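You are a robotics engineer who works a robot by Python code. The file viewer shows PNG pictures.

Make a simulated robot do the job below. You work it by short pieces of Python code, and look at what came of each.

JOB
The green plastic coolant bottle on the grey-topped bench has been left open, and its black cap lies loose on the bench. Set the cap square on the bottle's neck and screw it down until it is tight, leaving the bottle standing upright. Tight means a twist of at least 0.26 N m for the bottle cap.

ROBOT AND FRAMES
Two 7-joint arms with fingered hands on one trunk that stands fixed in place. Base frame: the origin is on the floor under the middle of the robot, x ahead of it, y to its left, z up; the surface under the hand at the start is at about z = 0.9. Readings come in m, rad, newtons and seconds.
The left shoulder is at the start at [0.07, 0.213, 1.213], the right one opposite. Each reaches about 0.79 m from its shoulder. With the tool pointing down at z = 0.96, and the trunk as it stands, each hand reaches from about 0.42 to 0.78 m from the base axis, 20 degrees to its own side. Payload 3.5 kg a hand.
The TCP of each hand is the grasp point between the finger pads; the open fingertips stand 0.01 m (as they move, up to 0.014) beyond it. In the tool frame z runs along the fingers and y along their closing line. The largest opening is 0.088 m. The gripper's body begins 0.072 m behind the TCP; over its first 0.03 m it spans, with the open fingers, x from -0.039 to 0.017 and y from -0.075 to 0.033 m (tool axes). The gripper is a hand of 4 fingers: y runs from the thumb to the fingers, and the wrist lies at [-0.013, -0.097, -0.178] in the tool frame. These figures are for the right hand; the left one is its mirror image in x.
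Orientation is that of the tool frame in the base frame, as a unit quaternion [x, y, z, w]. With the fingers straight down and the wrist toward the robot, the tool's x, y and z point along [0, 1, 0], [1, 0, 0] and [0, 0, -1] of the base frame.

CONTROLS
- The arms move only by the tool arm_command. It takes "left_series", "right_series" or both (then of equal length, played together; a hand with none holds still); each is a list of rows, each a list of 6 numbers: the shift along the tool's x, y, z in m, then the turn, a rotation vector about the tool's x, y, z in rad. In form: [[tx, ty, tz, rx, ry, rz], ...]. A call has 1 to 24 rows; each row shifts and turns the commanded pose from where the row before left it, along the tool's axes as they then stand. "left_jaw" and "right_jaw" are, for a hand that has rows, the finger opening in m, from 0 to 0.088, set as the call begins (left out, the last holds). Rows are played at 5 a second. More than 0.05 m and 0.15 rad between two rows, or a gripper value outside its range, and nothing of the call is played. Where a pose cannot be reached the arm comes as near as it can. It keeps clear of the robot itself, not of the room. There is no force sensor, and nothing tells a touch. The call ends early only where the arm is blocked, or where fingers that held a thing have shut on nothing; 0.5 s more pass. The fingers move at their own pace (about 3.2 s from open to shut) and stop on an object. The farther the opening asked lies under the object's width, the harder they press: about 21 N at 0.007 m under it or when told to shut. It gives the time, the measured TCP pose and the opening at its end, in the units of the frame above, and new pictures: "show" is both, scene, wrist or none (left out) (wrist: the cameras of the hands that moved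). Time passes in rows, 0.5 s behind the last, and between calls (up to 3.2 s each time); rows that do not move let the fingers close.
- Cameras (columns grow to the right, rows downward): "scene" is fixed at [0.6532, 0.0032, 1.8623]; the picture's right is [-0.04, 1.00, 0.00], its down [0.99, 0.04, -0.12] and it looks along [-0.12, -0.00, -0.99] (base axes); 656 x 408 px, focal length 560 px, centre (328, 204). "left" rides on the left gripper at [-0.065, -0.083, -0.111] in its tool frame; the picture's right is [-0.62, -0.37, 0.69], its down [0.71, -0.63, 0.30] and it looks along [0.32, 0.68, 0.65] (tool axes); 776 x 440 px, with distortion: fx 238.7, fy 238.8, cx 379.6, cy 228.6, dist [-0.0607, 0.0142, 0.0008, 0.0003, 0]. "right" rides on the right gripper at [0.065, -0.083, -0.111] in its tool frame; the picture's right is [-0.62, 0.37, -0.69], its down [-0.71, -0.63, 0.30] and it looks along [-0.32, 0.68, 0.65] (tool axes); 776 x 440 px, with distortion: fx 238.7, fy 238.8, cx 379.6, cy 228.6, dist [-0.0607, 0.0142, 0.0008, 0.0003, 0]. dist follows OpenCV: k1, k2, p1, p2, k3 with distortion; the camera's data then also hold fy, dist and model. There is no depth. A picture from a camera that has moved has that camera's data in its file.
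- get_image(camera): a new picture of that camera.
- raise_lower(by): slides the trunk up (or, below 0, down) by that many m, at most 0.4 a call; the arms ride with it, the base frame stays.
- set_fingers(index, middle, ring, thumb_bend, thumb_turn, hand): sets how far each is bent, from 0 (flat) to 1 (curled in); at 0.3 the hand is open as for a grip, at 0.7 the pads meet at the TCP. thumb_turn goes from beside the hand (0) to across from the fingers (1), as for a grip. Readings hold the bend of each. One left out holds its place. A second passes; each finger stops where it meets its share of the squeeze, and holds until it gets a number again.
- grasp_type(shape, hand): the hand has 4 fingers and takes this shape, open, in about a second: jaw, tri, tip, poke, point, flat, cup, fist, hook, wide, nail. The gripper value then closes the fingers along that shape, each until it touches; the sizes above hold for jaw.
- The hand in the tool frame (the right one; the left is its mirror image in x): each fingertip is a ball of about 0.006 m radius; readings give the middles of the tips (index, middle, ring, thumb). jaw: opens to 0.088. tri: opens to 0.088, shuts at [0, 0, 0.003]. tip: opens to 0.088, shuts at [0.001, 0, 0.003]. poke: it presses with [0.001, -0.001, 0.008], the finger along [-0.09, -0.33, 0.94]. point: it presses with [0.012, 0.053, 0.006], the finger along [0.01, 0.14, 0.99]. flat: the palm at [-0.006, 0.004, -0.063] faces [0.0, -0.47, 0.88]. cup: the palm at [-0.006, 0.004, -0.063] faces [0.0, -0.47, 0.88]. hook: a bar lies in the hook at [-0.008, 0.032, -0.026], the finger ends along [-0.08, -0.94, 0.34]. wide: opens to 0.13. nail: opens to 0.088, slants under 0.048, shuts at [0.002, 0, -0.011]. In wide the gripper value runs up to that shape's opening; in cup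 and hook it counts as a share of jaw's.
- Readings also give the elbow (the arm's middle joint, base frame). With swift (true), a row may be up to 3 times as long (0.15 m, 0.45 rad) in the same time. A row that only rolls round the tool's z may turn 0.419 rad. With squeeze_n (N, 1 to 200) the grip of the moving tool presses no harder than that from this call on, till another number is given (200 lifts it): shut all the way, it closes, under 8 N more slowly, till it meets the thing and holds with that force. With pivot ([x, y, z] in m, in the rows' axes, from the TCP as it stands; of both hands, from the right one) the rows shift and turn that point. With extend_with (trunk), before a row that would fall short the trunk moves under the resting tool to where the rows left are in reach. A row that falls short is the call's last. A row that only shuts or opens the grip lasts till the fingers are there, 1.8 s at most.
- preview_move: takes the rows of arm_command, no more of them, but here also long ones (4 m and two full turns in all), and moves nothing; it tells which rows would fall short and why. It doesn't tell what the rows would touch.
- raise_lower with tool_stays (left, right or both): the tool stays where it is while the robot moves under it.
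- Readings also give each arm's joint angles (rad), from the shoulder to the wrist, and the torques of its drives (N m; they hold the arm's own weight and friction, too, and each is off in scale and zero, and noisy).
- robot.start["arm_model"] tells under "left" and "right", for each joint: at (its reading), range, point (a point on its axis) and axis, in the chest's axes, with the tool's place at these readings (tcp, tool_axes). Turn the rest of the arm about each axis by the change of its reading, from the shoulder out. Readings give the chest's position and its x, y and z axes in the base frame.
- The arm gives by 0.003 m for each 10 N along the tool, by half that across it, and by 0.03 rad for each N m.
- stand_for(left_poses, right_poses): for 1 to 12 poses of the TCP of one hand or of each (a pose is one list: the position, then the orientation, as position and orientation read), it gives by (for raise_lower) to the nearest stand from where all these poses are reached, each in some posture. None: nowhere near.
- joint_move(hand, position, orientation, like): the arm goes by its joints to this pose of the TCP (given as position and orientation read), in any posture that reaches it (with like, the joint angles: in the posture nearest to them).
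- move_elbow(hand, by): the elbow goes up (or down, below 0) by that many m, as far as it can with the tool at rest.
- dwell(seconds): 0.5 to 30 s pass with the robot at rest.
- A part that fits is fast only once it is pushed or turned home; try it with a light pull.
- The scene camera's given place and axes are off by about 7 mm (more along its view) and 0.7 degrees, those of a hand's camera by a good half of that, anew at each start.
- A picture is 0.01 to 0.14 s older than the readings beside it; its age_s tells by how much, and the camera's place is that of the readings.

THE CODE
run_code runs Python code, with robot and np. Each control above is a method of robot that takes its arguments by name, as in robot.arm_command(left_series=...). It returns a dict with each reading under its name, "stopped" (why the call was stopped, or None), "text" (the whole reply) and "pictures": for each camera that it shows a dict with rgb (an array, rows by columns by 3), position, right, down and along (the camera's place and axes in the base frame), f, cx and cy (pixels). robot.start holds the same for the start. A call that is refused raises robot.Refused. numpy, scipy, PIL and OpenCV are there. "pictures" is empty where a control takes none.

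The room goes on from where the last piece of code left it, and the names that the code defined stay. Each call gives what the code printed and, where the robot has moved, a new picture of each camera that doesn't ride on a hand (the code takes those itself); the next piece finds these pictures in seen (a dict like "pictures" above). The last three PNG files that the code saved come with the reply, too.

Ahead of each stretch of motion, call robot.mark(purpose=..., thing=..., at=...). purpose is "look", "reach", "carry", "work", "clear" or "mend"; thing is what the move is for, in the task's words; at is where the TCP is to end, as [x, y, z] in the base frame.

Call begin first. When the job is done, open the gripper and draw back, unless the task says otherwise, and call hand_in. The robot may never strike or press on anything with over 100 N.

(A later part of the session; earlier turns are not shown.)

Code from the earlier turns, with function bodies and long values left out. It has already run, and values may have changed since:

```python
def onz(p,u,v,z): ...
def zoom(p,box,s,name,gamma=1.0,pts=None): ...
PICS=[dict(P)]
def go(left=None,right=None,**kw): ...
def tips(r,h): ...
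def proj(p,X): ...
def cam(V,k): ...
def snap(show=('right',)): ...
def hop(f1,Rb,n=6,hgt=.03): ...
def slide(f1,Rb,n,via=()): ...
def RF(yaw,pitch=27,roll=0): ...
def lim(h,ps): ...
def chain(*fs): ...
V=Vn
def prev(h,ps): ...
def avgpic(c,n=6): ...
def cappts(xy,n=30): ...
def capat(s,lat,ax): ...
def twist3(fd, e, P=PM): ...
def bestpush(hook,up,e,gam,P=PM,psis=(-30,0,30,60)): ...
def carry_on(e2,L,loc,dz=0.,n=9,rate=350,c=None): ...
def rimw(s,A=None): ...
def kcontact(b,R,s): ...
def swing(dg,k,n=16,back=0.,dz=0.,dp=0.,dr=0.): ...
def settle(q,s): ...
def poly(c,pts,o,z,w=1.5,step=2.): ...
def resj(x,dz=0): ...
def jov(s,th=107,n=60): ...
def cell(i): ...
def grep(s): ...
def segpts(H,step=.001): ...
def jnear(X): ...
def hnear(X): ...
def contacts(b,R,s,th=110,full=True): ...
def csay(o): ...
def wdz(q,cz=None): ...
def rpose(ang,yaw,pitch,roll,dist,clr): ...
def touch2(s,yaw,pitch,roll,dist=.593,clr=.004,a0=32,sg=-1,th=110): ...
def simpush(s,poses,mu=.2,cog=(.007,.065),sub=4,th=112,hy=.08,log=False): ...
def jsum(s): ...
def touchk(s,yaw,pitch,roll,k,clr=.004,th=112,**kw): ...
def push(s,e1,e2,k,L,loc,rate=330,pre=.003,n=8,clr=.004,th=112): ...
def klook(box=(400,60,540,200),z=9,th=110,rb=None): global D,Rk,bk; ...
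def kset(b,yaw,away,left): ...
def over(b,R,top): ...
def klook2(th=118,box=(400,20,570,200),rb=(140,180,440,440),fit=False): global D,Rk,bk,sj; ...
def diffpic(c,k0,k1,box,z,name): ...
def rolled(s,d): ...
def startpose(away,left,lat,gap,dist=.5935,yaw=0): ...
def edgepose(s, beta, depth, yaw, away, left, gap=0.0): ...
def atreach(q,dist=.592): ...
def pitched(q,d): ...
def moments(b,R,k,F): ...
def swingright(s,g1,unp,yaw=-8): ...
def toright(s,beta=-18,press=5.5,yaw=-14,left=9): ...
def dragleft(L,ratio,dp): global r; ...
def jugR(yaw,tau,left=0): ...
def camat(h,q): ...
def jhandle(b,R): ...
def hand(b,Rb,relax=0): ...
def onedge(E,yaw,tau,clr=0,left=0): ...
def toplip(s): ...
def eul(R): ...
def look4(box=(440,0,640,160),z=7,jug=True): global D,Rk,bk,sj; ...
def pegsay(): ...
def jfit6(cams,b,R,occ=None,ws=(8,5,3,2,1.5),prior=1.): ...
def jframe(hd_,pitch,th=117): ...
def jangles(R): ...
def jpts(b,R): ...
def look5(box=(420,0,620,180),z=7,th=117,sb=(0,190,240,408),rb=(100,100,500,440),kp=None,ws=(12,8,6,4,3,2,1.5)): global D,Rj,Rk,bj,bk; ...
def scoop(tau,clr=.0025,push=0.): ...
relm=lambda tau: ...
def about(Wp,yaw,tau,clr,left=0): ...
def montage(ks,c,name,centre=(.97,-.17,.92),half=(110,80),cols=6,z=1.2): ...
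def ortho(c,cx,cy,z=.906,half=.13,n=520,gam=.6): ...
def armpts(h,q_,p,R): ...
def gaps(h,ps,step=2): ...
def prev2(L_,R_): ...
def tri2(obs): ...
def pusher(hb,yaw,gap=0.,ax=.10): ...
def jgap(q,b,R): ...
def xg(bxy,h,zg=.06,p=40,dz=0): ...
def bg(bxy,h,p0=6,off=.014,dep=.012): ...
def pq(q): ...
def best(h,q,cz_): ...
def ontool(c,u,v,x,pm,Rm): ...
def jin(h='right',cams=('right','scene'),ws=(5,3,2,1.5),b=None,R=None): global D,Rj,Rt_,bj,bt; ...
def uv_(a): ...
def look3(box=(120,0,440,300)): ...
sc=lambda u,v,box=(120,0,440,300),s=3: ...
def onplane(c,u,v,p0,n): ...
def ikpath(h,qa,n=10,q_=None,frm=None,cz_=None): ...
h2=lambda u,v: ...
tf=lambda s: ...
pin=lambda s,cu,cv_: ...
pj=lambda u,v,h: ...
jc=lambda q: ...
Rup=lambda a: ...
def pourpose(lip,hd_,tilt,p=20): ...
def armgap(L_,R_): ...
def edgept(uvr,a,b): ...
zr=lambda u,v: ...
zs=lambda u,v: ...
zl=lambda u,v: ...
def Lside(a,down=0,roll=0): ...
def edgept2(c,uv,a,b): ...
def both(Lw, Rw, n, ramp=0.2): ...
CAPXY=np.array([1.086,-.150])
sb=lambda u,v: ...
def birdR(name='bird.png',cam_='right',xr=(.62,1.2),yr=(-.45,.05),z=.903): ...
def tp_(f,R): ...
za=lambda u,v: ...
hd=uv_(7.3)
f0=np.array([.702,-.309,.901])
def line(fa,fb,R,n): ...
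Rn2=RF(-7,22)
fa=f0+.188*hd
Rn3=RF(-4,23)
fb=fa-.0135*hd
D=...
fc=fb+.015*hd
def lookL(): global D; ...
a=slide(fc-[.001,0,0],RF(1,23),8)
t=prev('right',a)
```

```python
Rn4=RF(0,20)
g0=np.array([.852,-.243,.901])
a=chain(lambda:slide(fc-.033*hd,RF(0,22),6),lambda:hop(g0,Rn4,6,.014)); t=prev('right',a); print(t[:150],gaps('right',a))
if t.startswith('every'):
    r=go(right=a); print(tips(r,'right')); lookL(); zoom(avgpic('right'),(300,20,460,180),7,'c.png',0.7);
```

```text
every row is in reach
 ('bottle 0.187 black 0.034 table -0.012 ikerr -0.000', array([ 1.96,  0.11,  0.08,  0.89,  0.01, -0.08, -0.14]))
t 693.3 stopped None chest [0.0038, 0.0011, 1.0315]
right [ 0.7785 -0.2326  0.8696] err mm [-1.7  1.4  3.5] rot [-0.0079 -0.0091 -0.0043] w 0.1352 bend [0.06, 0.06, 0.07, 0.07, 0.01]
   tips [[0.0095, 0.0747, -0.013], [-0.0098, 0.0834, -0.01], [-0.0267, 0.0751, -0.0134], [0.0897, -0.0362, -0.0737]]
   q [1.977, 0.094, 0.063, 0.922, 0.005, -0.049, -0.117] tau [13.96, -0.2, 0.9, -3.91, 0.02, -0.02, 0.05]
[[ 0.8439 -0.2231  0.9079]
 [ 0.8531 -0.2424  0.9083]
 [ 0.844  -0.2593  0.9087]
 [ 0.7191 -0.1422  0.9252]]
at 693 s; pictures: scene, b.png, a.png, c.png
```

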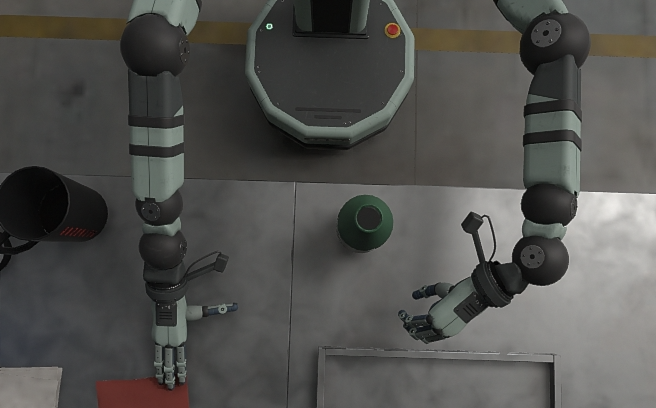

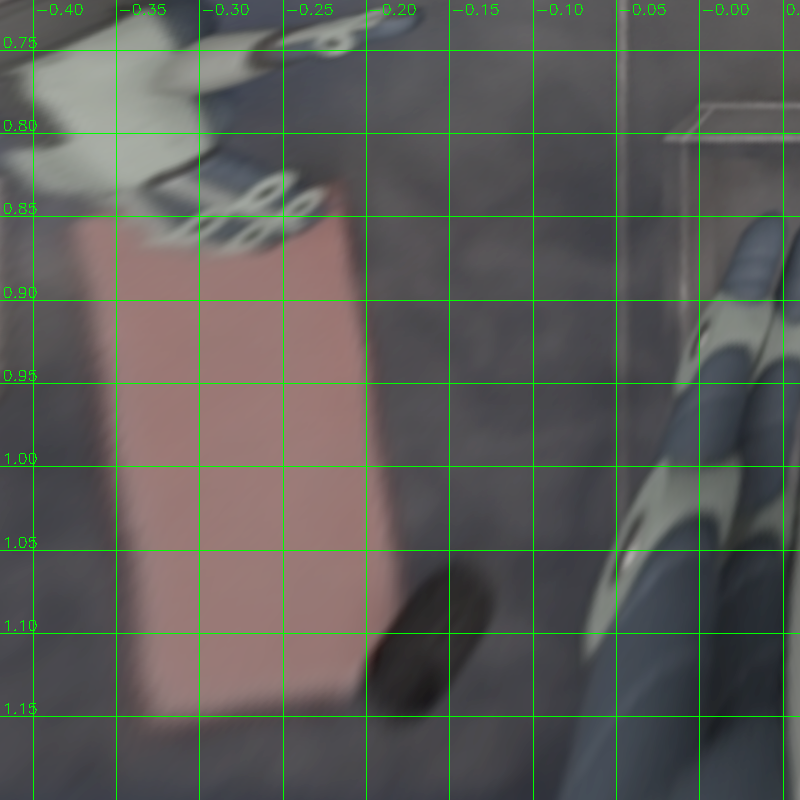

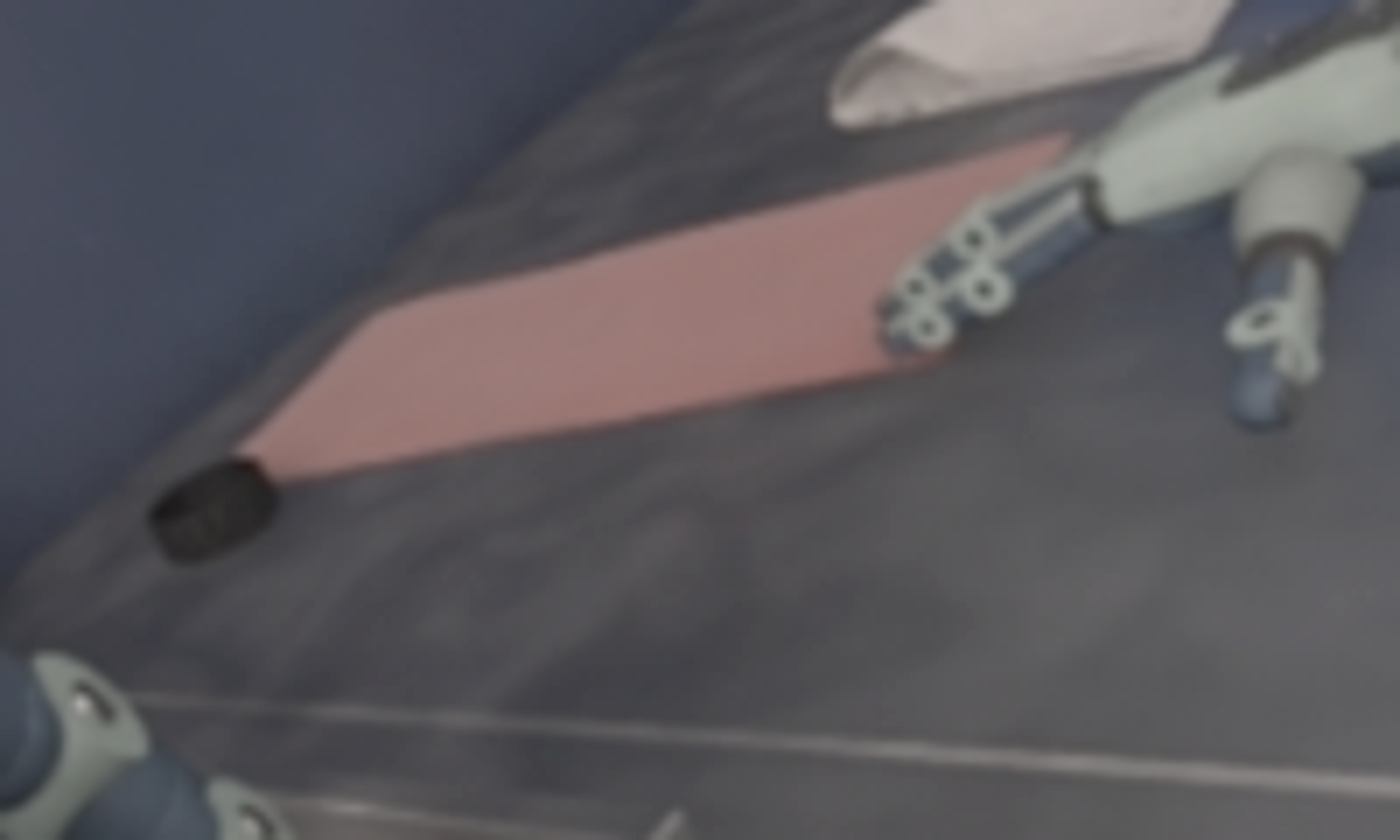

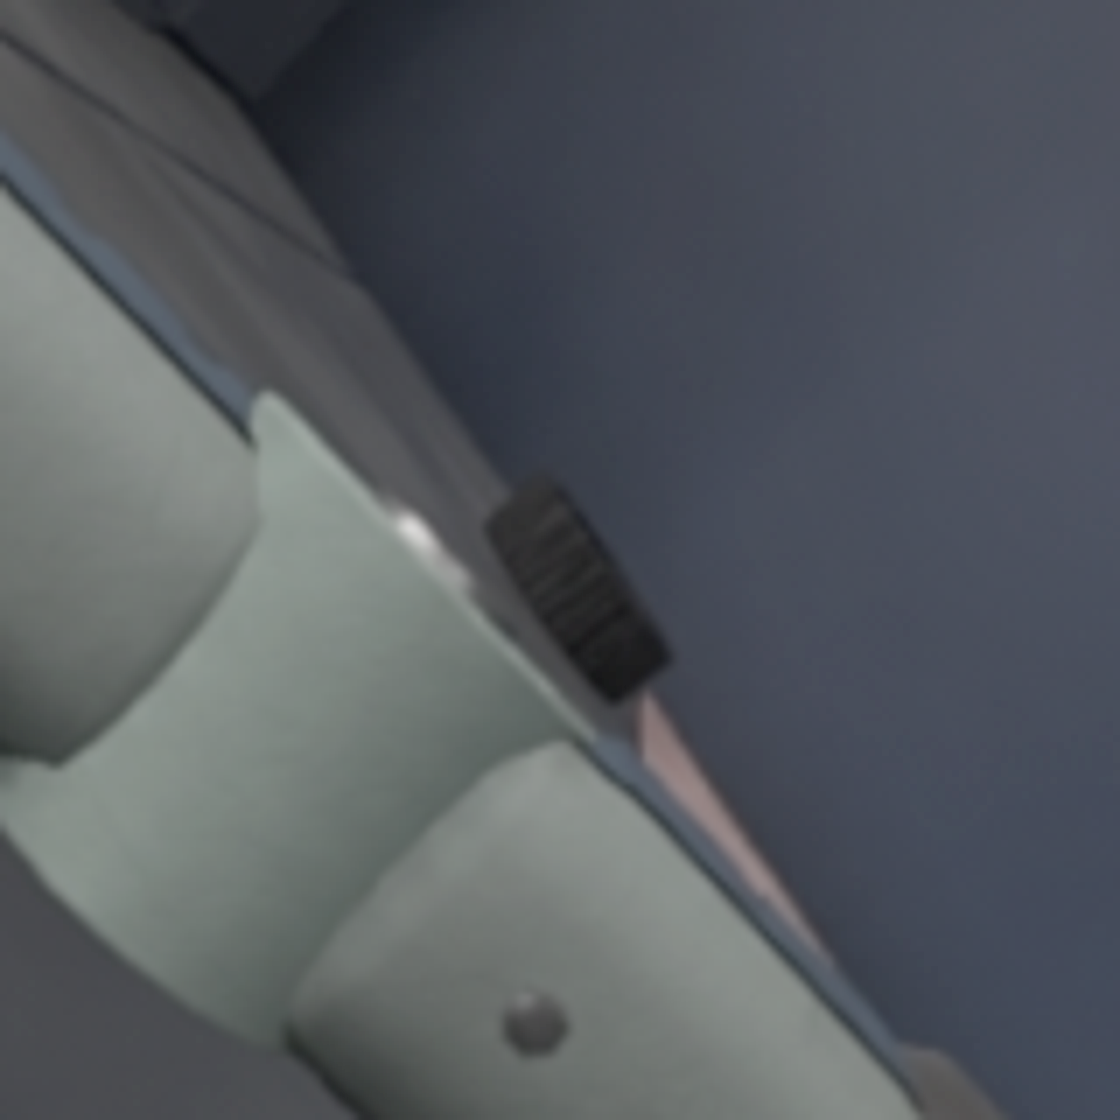

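```python
g1=g0+.03*uv_(153)
a=slide(g1,RF(4,20),10); t=prev('right',a); print(t[:150],gaps('right',a))
if t.startswith('every'):
    r=go(right=a); print(tips(r,'right')); lookL(); zoom(avgpic('right'),(300,20,460,180),7,'c.png',0.7,pts=proj(D['right'],cappts(CAPXY)));
```

```text
every row is in reach
 ('bottle 0.178 black 0.073 table -0.009 ikerr -0.000', array([ 2.07,  0.12,  0.05,  1.11, -0.07,  0.02, -0.17]))
t 695.6 stopped None chest [0.004, 0.0011, 1.0315]
right [ 0.7521 -0.2245  0.8691] err mm [-0.9  0.9  3. ] rot [-0.0071 -0.0082 -0.0036] w 0.1357 bend [0.06, 0.05, 0.07, 0.07, 0.02]
   tips [[0.0096, 0.0751, -0.0137], [-0.0087, 0.0823, -0.0115], [-0.0258, 0.0754, -0.0134], [0.0897, -0.0362, -0.0737]]
   q [2.082, 0.117, 0.047, 1.138, -0.065, 0.052, -0.169] tau [13.58, 0.37, 0.75, -3.11, -0.03, -0.31, -0.01]
[[ 0.8169 -0.2103  0.9081]
 [ 0.8256 -0.228   0.9087]
 [ 0.8196 -0.2456  0.9082]
 [ 0.6866 -0.1385  0.9248]]
at 696 s; pictures: scene, b.png, a.png, c.png
```

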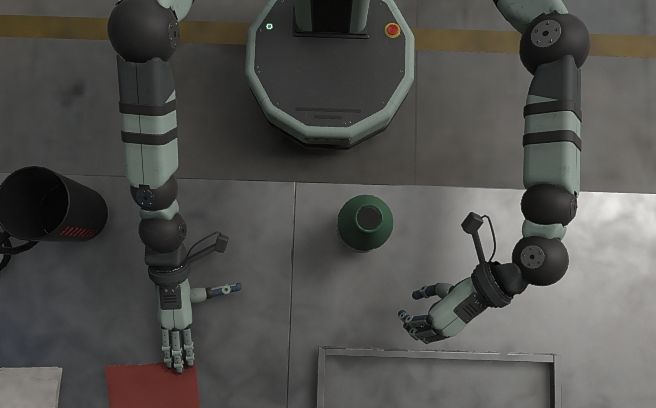

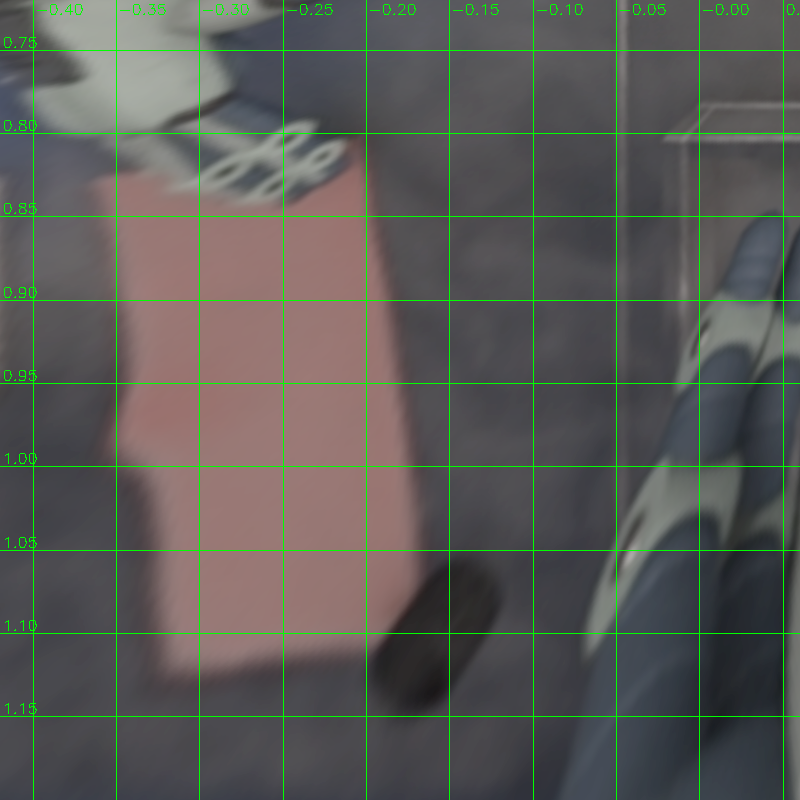

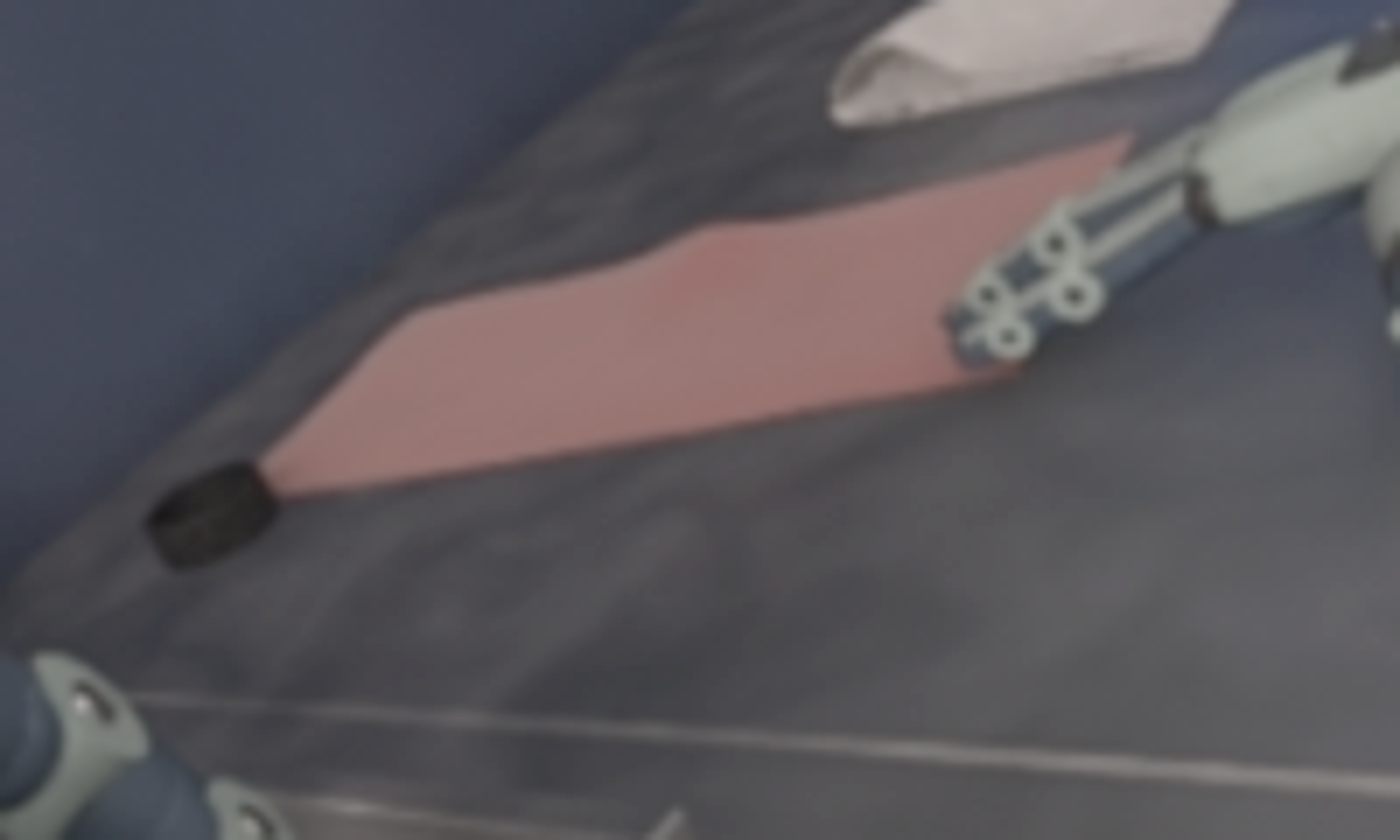

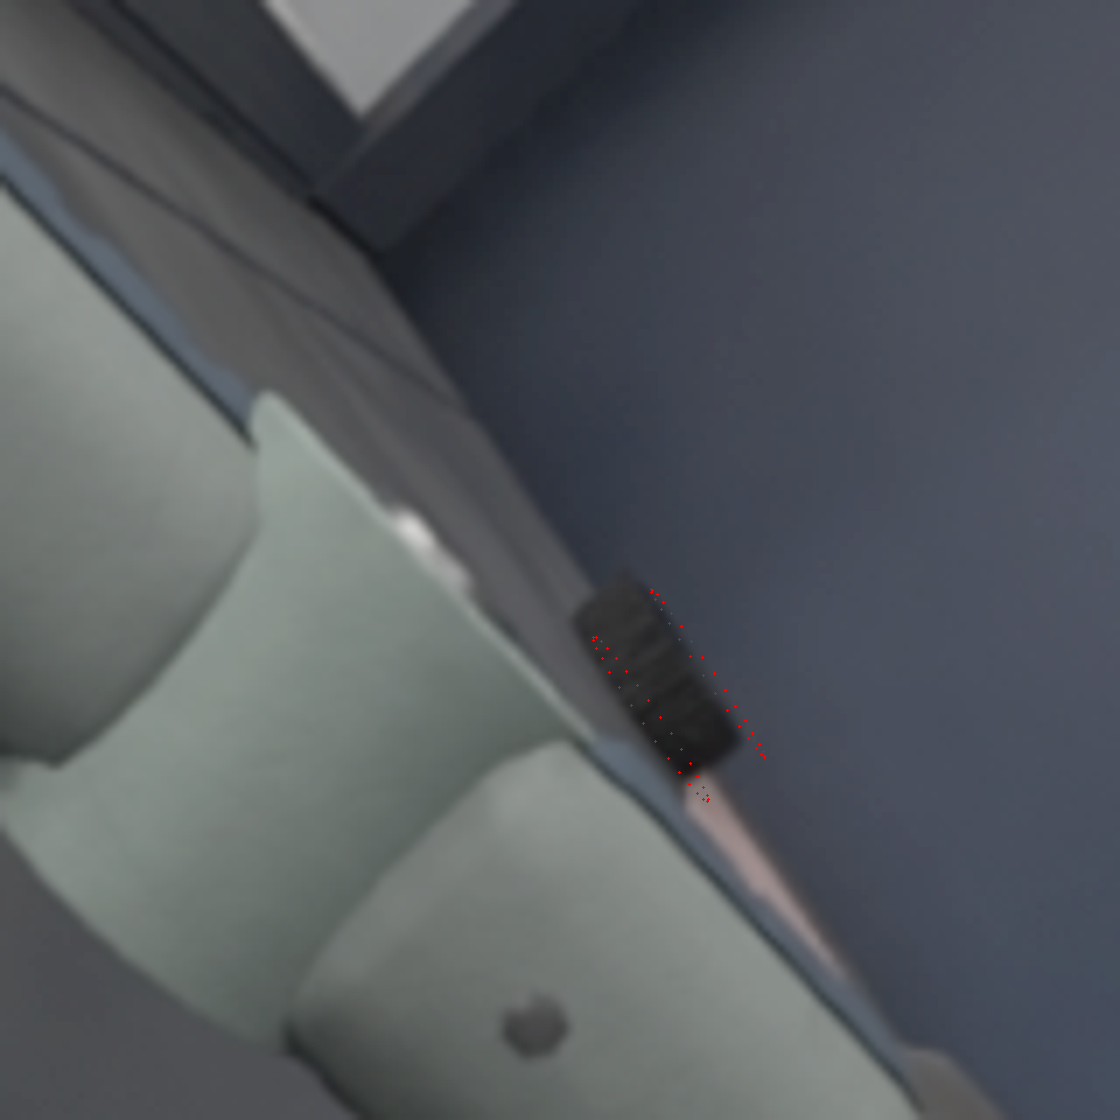

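```python
h0=np.array([.878,-.224,.898])
a=chain(lambda:hop(h0,RF(-16,21),7,.018),lambda:slide(h0,RF(8,21),14)); t=prev('right',a); print(t[:150],gaps('right',a),lim('right',a))
if t.startswith('every'):
    r=go(right=a); print(tips(r,'right')); lookL(); zoom(avgpic('right'),(300,20,460,180),7,'c.png',0.7,pts=proj(D['right'],cappts(CAPXY)));
```

```text
every row is in reach
 ('bottle 0.135 black 0.058 table -0.013 ikerr -0.000', array([ 1.74,  0.09, -0.1 ,  0.46, -0.26, -0.25,  0.  ])) (np.float64(0.018), np.float64(0.071))
t 700.2 stopped None chest [0.0042, -0.0001, 1.0313]
right [ 0.8069 -0.2252  0.8641] err mm [ 0.6 -0.2  2.2] rot [-0.0095 -0.0164 -0.0048] w 0.1359 bend [0.05, 0.05, 0.07, 0.07, 0.02]
   tips [[0.01, 0.0754, -0.015], [-0.009, 0.0844, -0.0106], [-0.0258, 0.0754, -0.0134], [0.0897, -0.0362, -0.0737]]
   q [1.766, 0.075, -0.147, 0.508, -0.271, -0.208, 0.038] tau [14.24, 0.59, 0.39, -3.34, -0.05, -0.47, 0.05]
[[ 0.8693 -0.2062  0.906 ]
 [ 0.8818 -0.2237  0.9055]
 [ 0.8747 -0.2416  0.9049]
 [ 0.7343 -0.1439  0.918 ]]
at 700 s; pictures: scene, b.png, a.png, c.png
```

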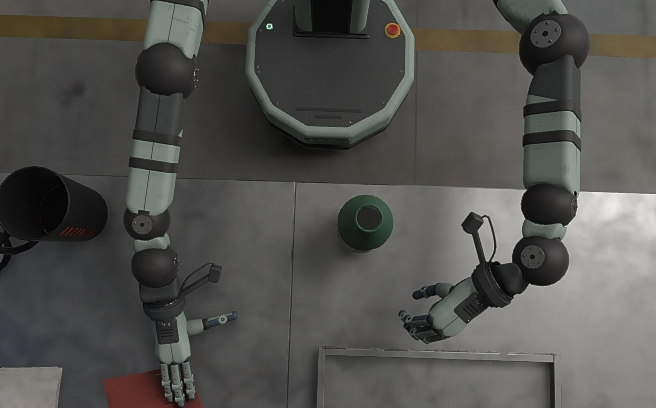

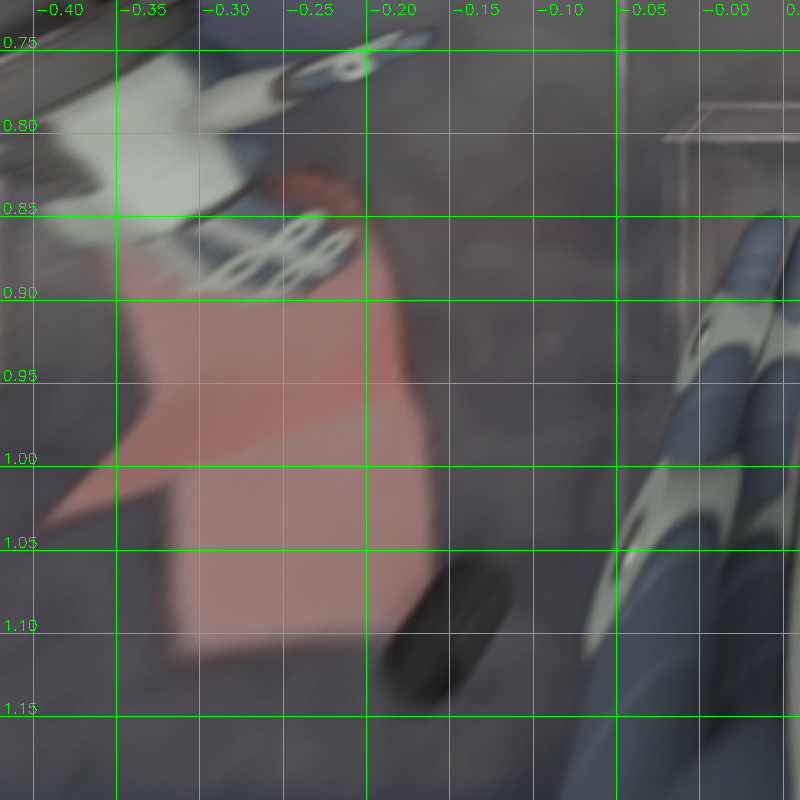

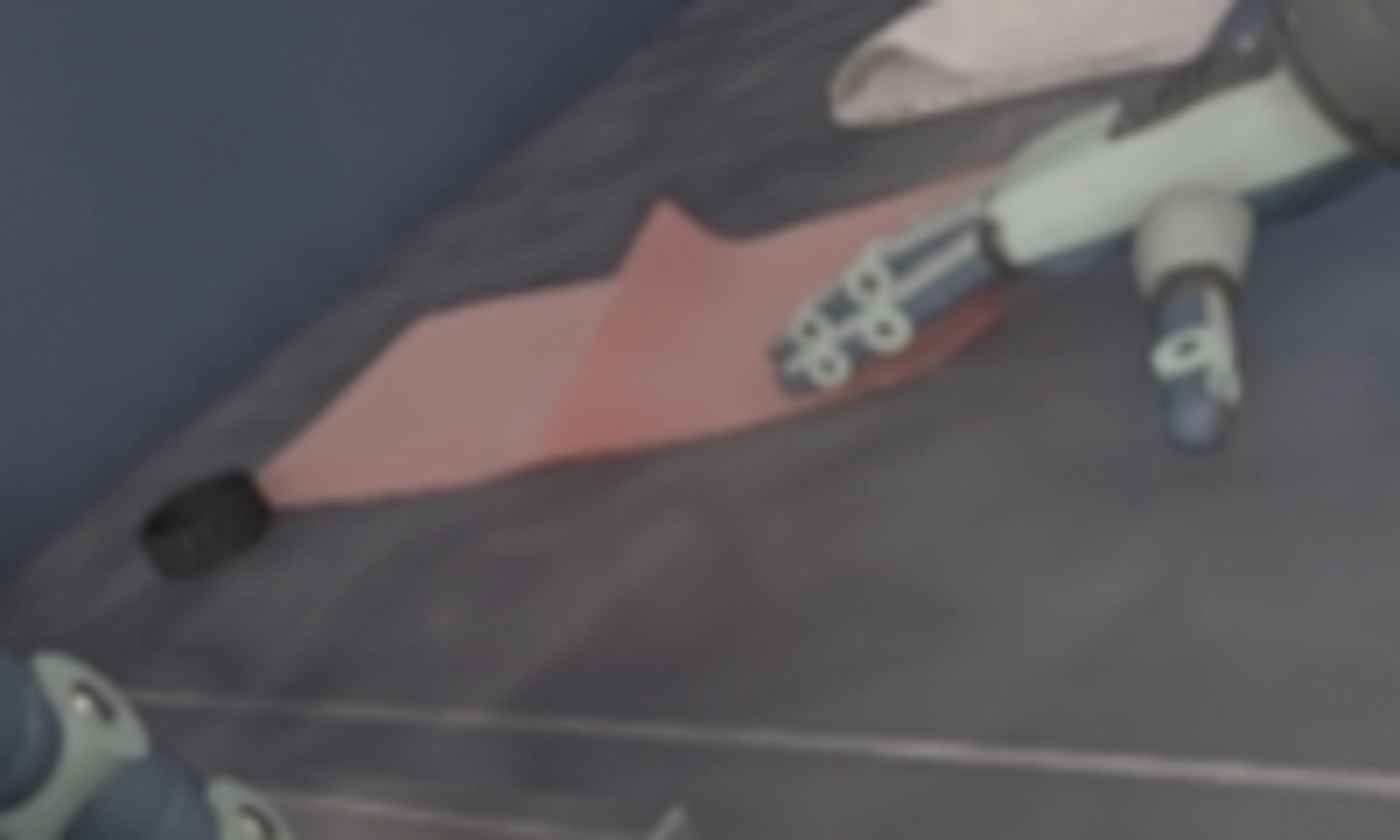

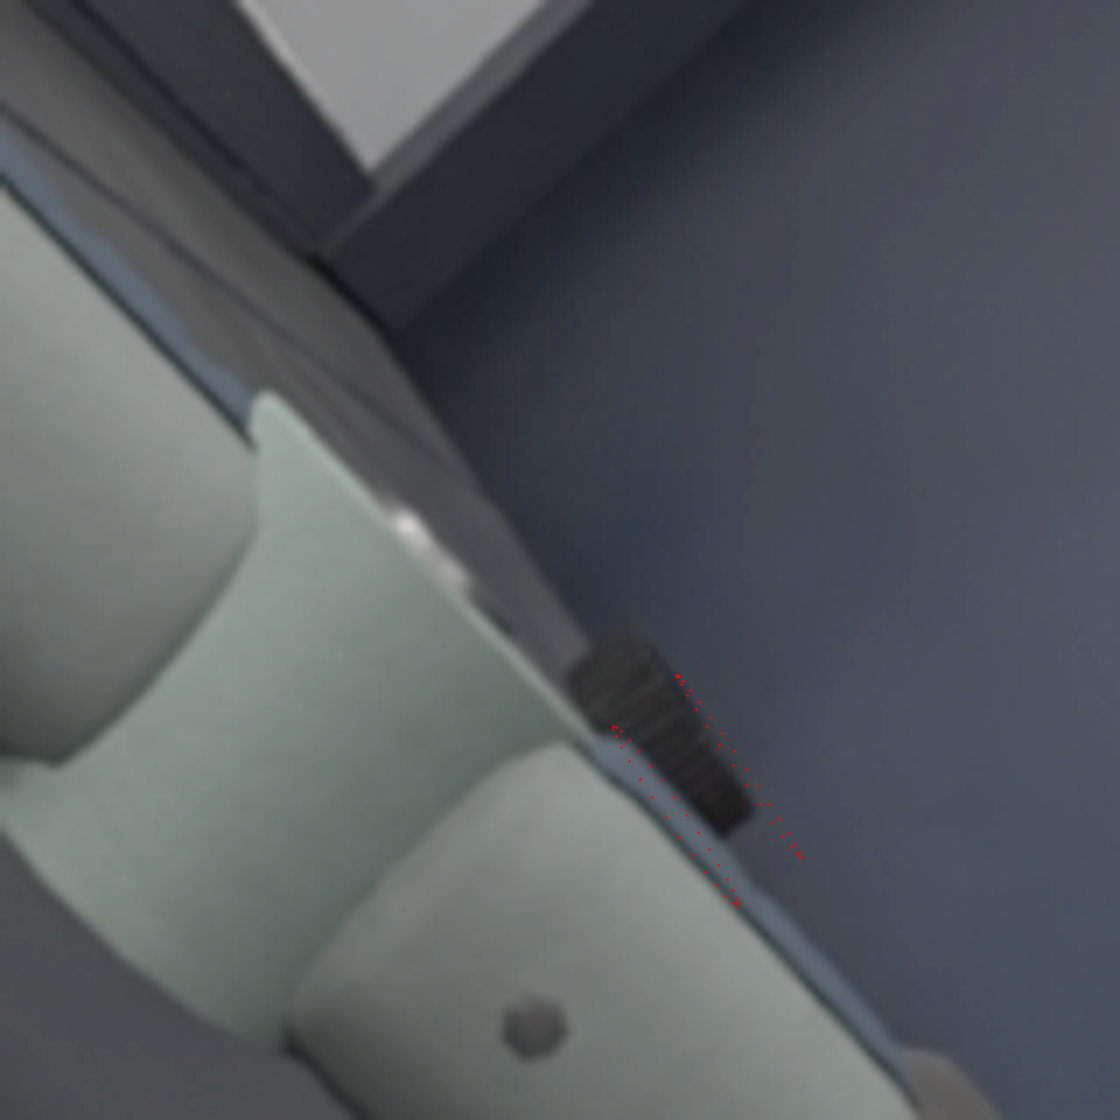

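```python
from scipy import ndimage as ndi
def findcap(c,guess,rad=22):
    u,v=proj(c,np.r_[guess,.909])[0]; im=c['rgb'].astype(float).sum(2)/3; u0,v0=int(u)-rad,int(v)-rad; w=im[v0:v0+2*rad,u0:u0+2*rad]
    m=w<(np.percentile(w,5)+np.percentile(w,45))/2; lab,n=ndi.label(m); k=1+np.argmax(ndi.sum(m,lab,range(1,n+1))); m=ndi.binary_fill_holes(lab==k)
    vv,uu=np.nonzero(m); return onz(c,u0+uu.mean()+.5,v0+vv.mean()+.5,.909)[:2],int(m.sum())
print([findcap(cam(V,(len(PICS)-k,'left')),CAPXY) for k in (4,3,2,1)])
h1=np.array([.862,-.232,.898]); h2_=np.array([.876,-.228,.898])
a=chain(lambda:hop(h1,RF(-28,21),9,.022),lambda:slide((h1+h2_)/2,RF(-4,21),12)); t=prev('right',a); print(t[:150],gaps('right',a),lim('right',a))
if t.startswith('every'):
    r=go(right=a); print(tips(r,'right')); lookL(); print(findcap(D['left'],CAPXY+[-.01,.03]))
```

```text
[(array([ 1.0902, -0.1521]), 202), (array([ 1.0878, -0.1499]), 202), (array([ 1.0839, -0.1459]), 210), (array([ 1.0813, -0.1398]), 212)]
every row is in reach
 ('bottle 0.111 black 0.062 table -0.013 ikerr -0.014', array([ 1.77, -0.21, -0.81,  0.68, -0.36, -0.05,  0.79])) (np.float64(0.01), np.float64(0.099))
t 704.5 stopped None chest [0.004, 0.001, 1.0326]
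right [ 0.7969 -0.2152  0.8661] err mm [-1.7  0.9  4.2] rot [-0.0161 -0.016  -0.0093] w 0.1356 bend [0.05, 0.05, 0.06, 0.06, 0.02]
   tips [[0.0096, 0.076, -0.0139], [-0.0099, 0.0831, -0.0116], [-0.0258, 0.0754, -0.0134], [0.0897, -0.0362, -0.0737]]
   q [1.782, -0.23, -0.803, 0.716, -0.33, -0.035, 0.775] tau [13.2, 1.29, -1.54, -2.43, -0.16, -0.23, -0.04]
[[ 0.8628 -0.2102  0.9073]
 [ 0.8687 -0.2302  0.9081]
 [ 0.8596 -0.2455  0.9071]
 [ 0.7431 -0.1201  0.9195]]
(array([ 1.0811, -0.1386]), 212)
at 705 s; pictures: scene, b.png, a.png
```

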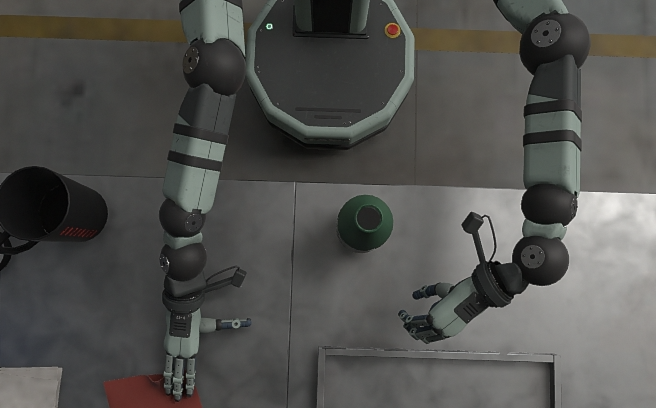

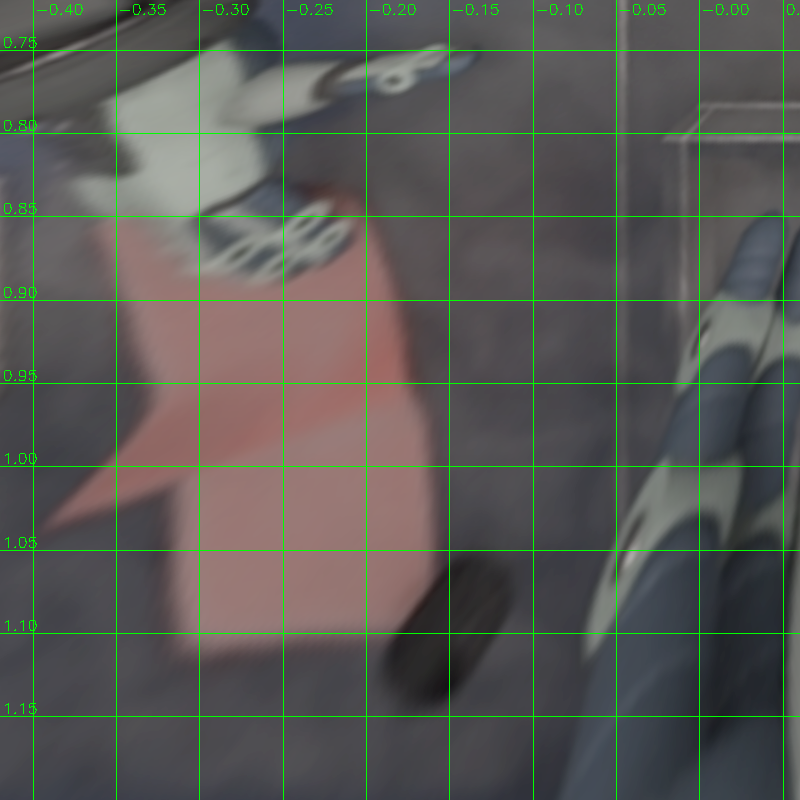

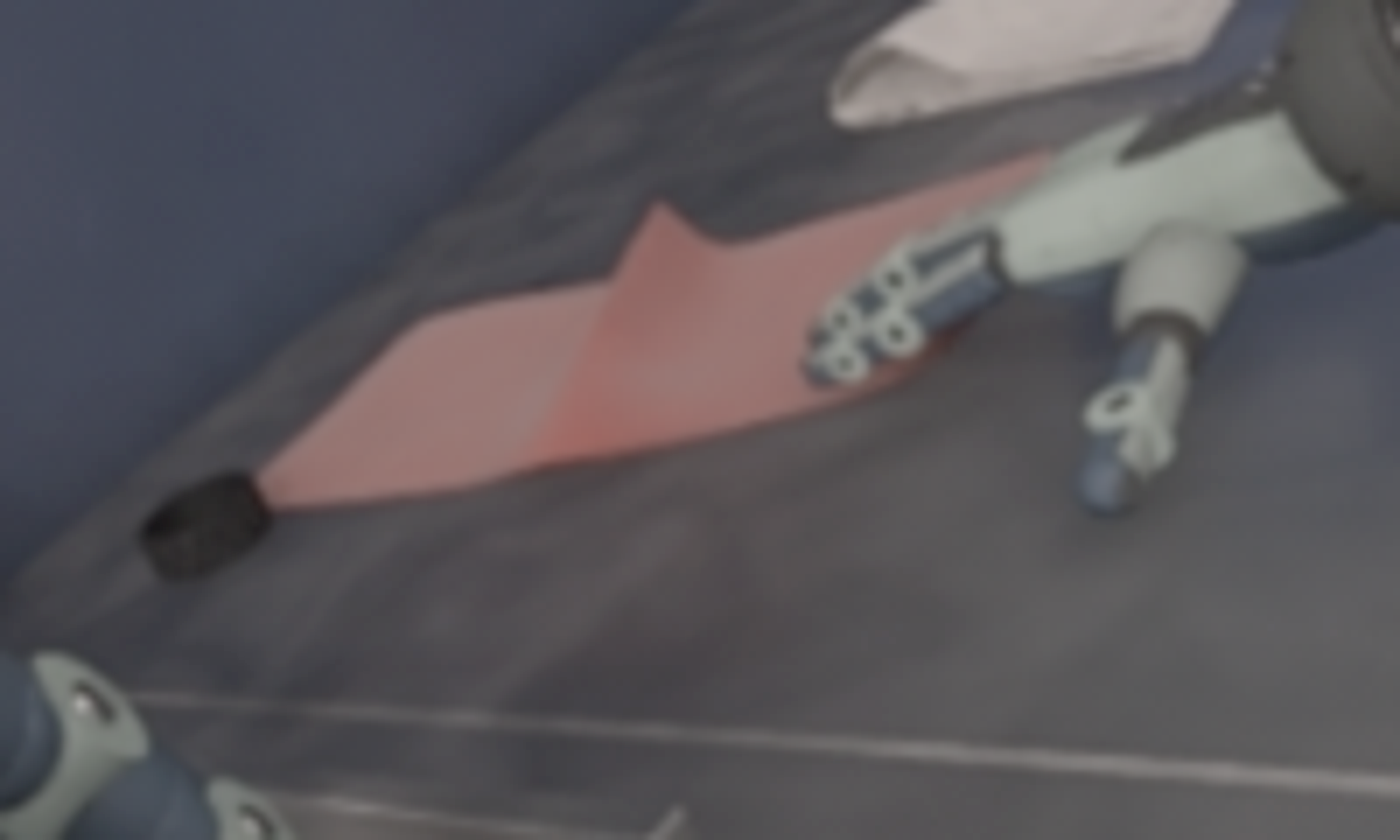

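```python
zoom(avgpic('scene'),(95,330,225,408),11,'b.png',0.6); zoom(avgpic('right'),(250,100,650,440),3,'c.png',0.6);
```

```text
at 705 s; pictures: b.png, c.png
```

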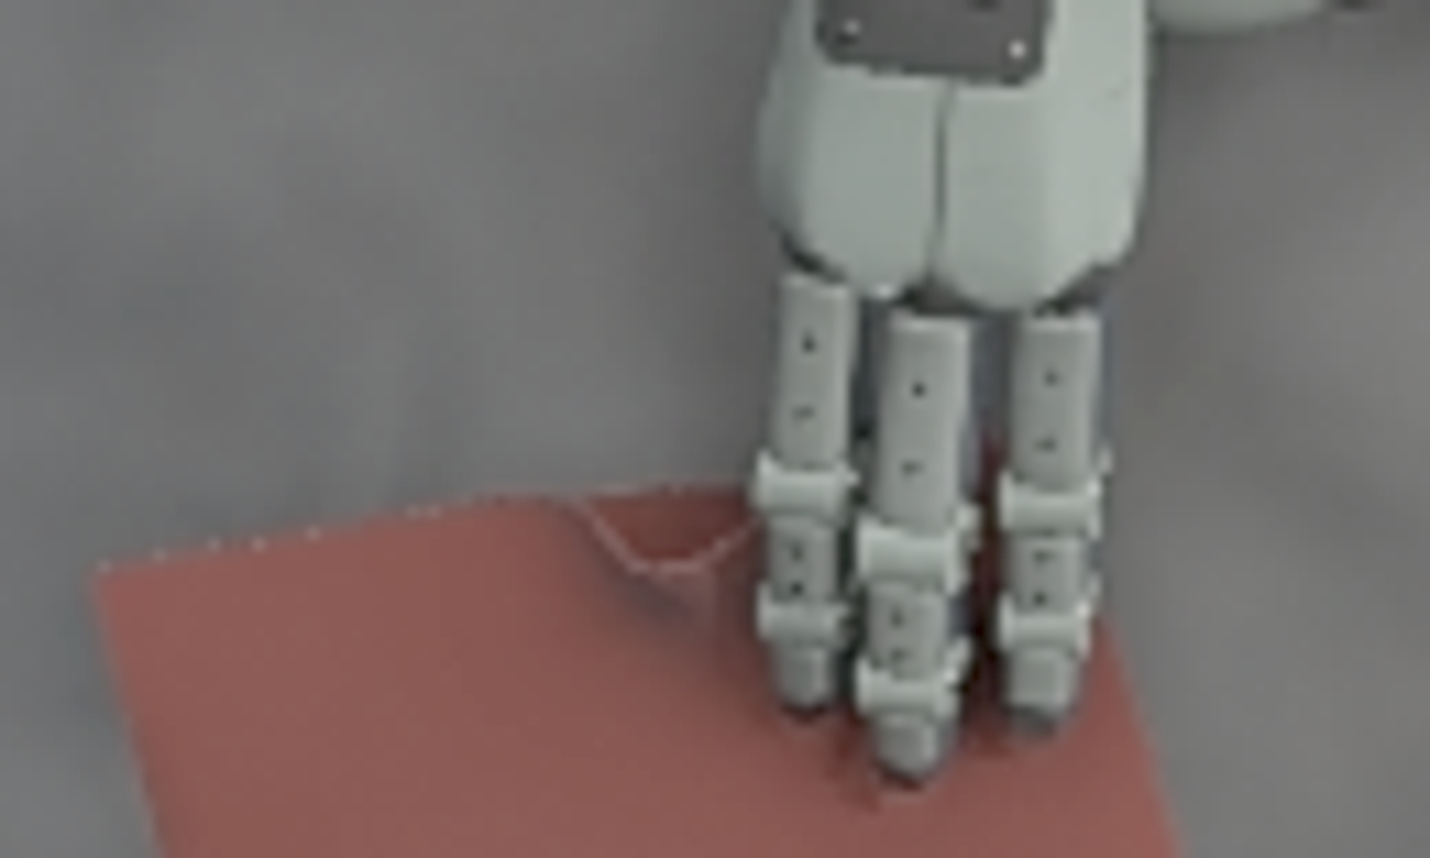

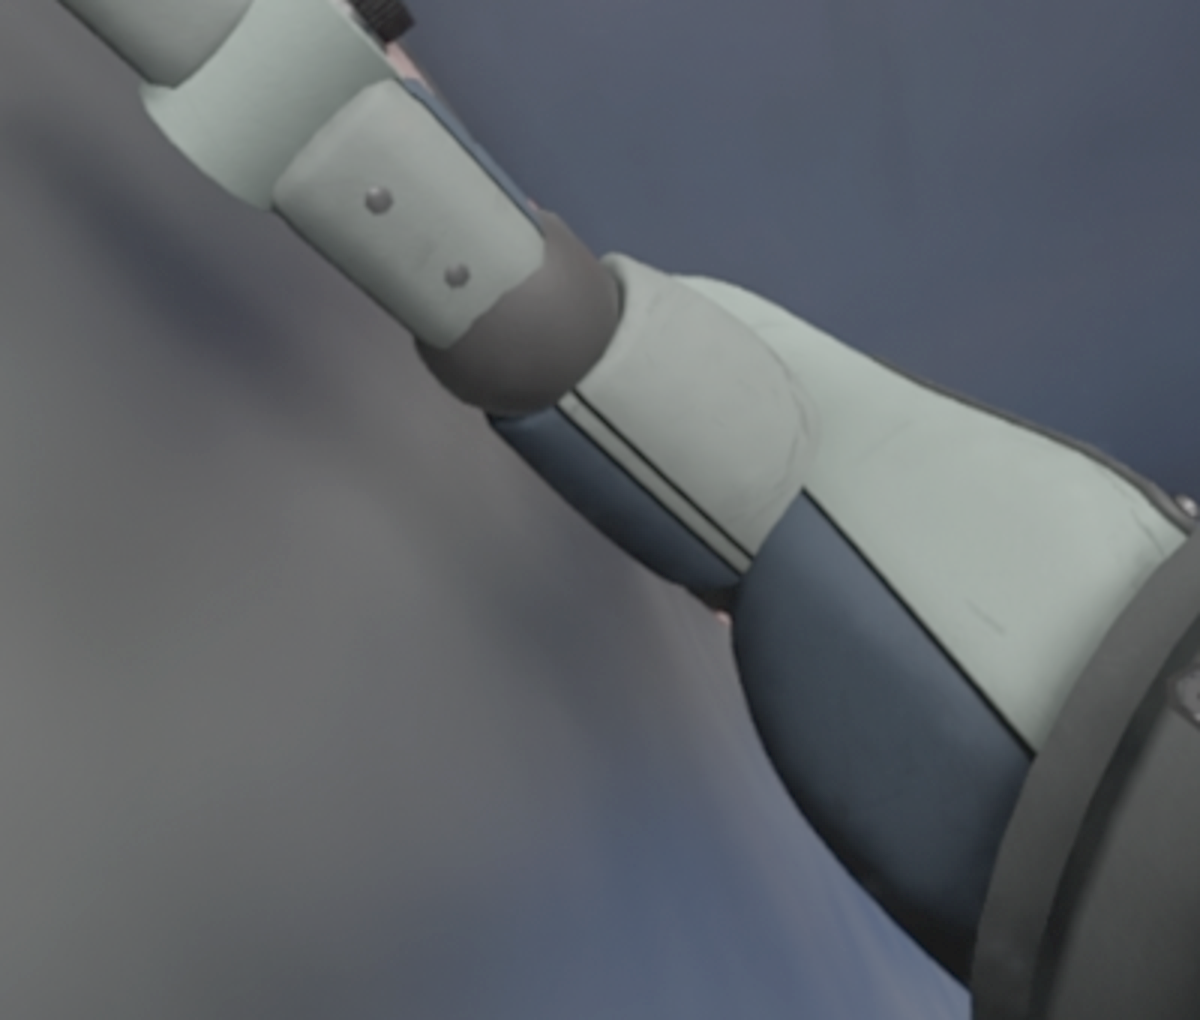

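```python
a=chain(lambda:slide(h1,RF(-28,21),8),lambda:slide([.80,-.26,.97],RF(-6,17),7,via=[h1+[0,0,.05]])); t=prev('right',a); print(t[:150],gaps('right',a),lim('right',a))
if t.startswith('every'):
    r=go(right=a); print(tips(r,'right')); lookL(); print(findcap(D['left'],CAPXY+[-.01,.01])); zoom(avgpic('scene'),(95,330,225,408),11,'c.png',0.6);
```

```text
every row is in reach
 ('bottle 0.115 black 0.085 table -0.013 ikerr -0.002', array([ 2.12, -0.33, -0.79,  1.2 , -0.54,  0.02,  0.64])) (np.float64(0.023), np.float64(0.068))
t 708.0 stopped None chest [0.0046, 0.0001, 1.0318]
right [ 0.7242 -0.2418  0.9387] err mm [-3.6  1.6 -0.2] rot [-0.0075 -0.0001 -0.008 ] w 0.1352 bend [0.06, 0.08, 0.08, 0.06, 0.02]
   tips [[0.0088, 0.074, -0.0132], [-0.0092, 0.0796, -0.0074], [-0.0261, 0.0747, -0.0128], [0.0897, -0.0362, -0.0737]]
   q [2.239, -0.216, -0.482, 1.26, -0.318, -0.049, 0.407] tau [15.42, 0.76, -2.56, -5.01, 0.57, 0.55, 0.08]
[[ 0.7917 -0.2403  0.973 ]
 [ 0.7967 -0.259   0.9692]
 [ 0.7885 -0.2751  0.973 ]
 [ 0.6785 -0.1459  0.9979]]
(array([ 1.0813, -0.1387]), 211)
at 708 s; pictures: scene, b.png, a.png, c.png
```

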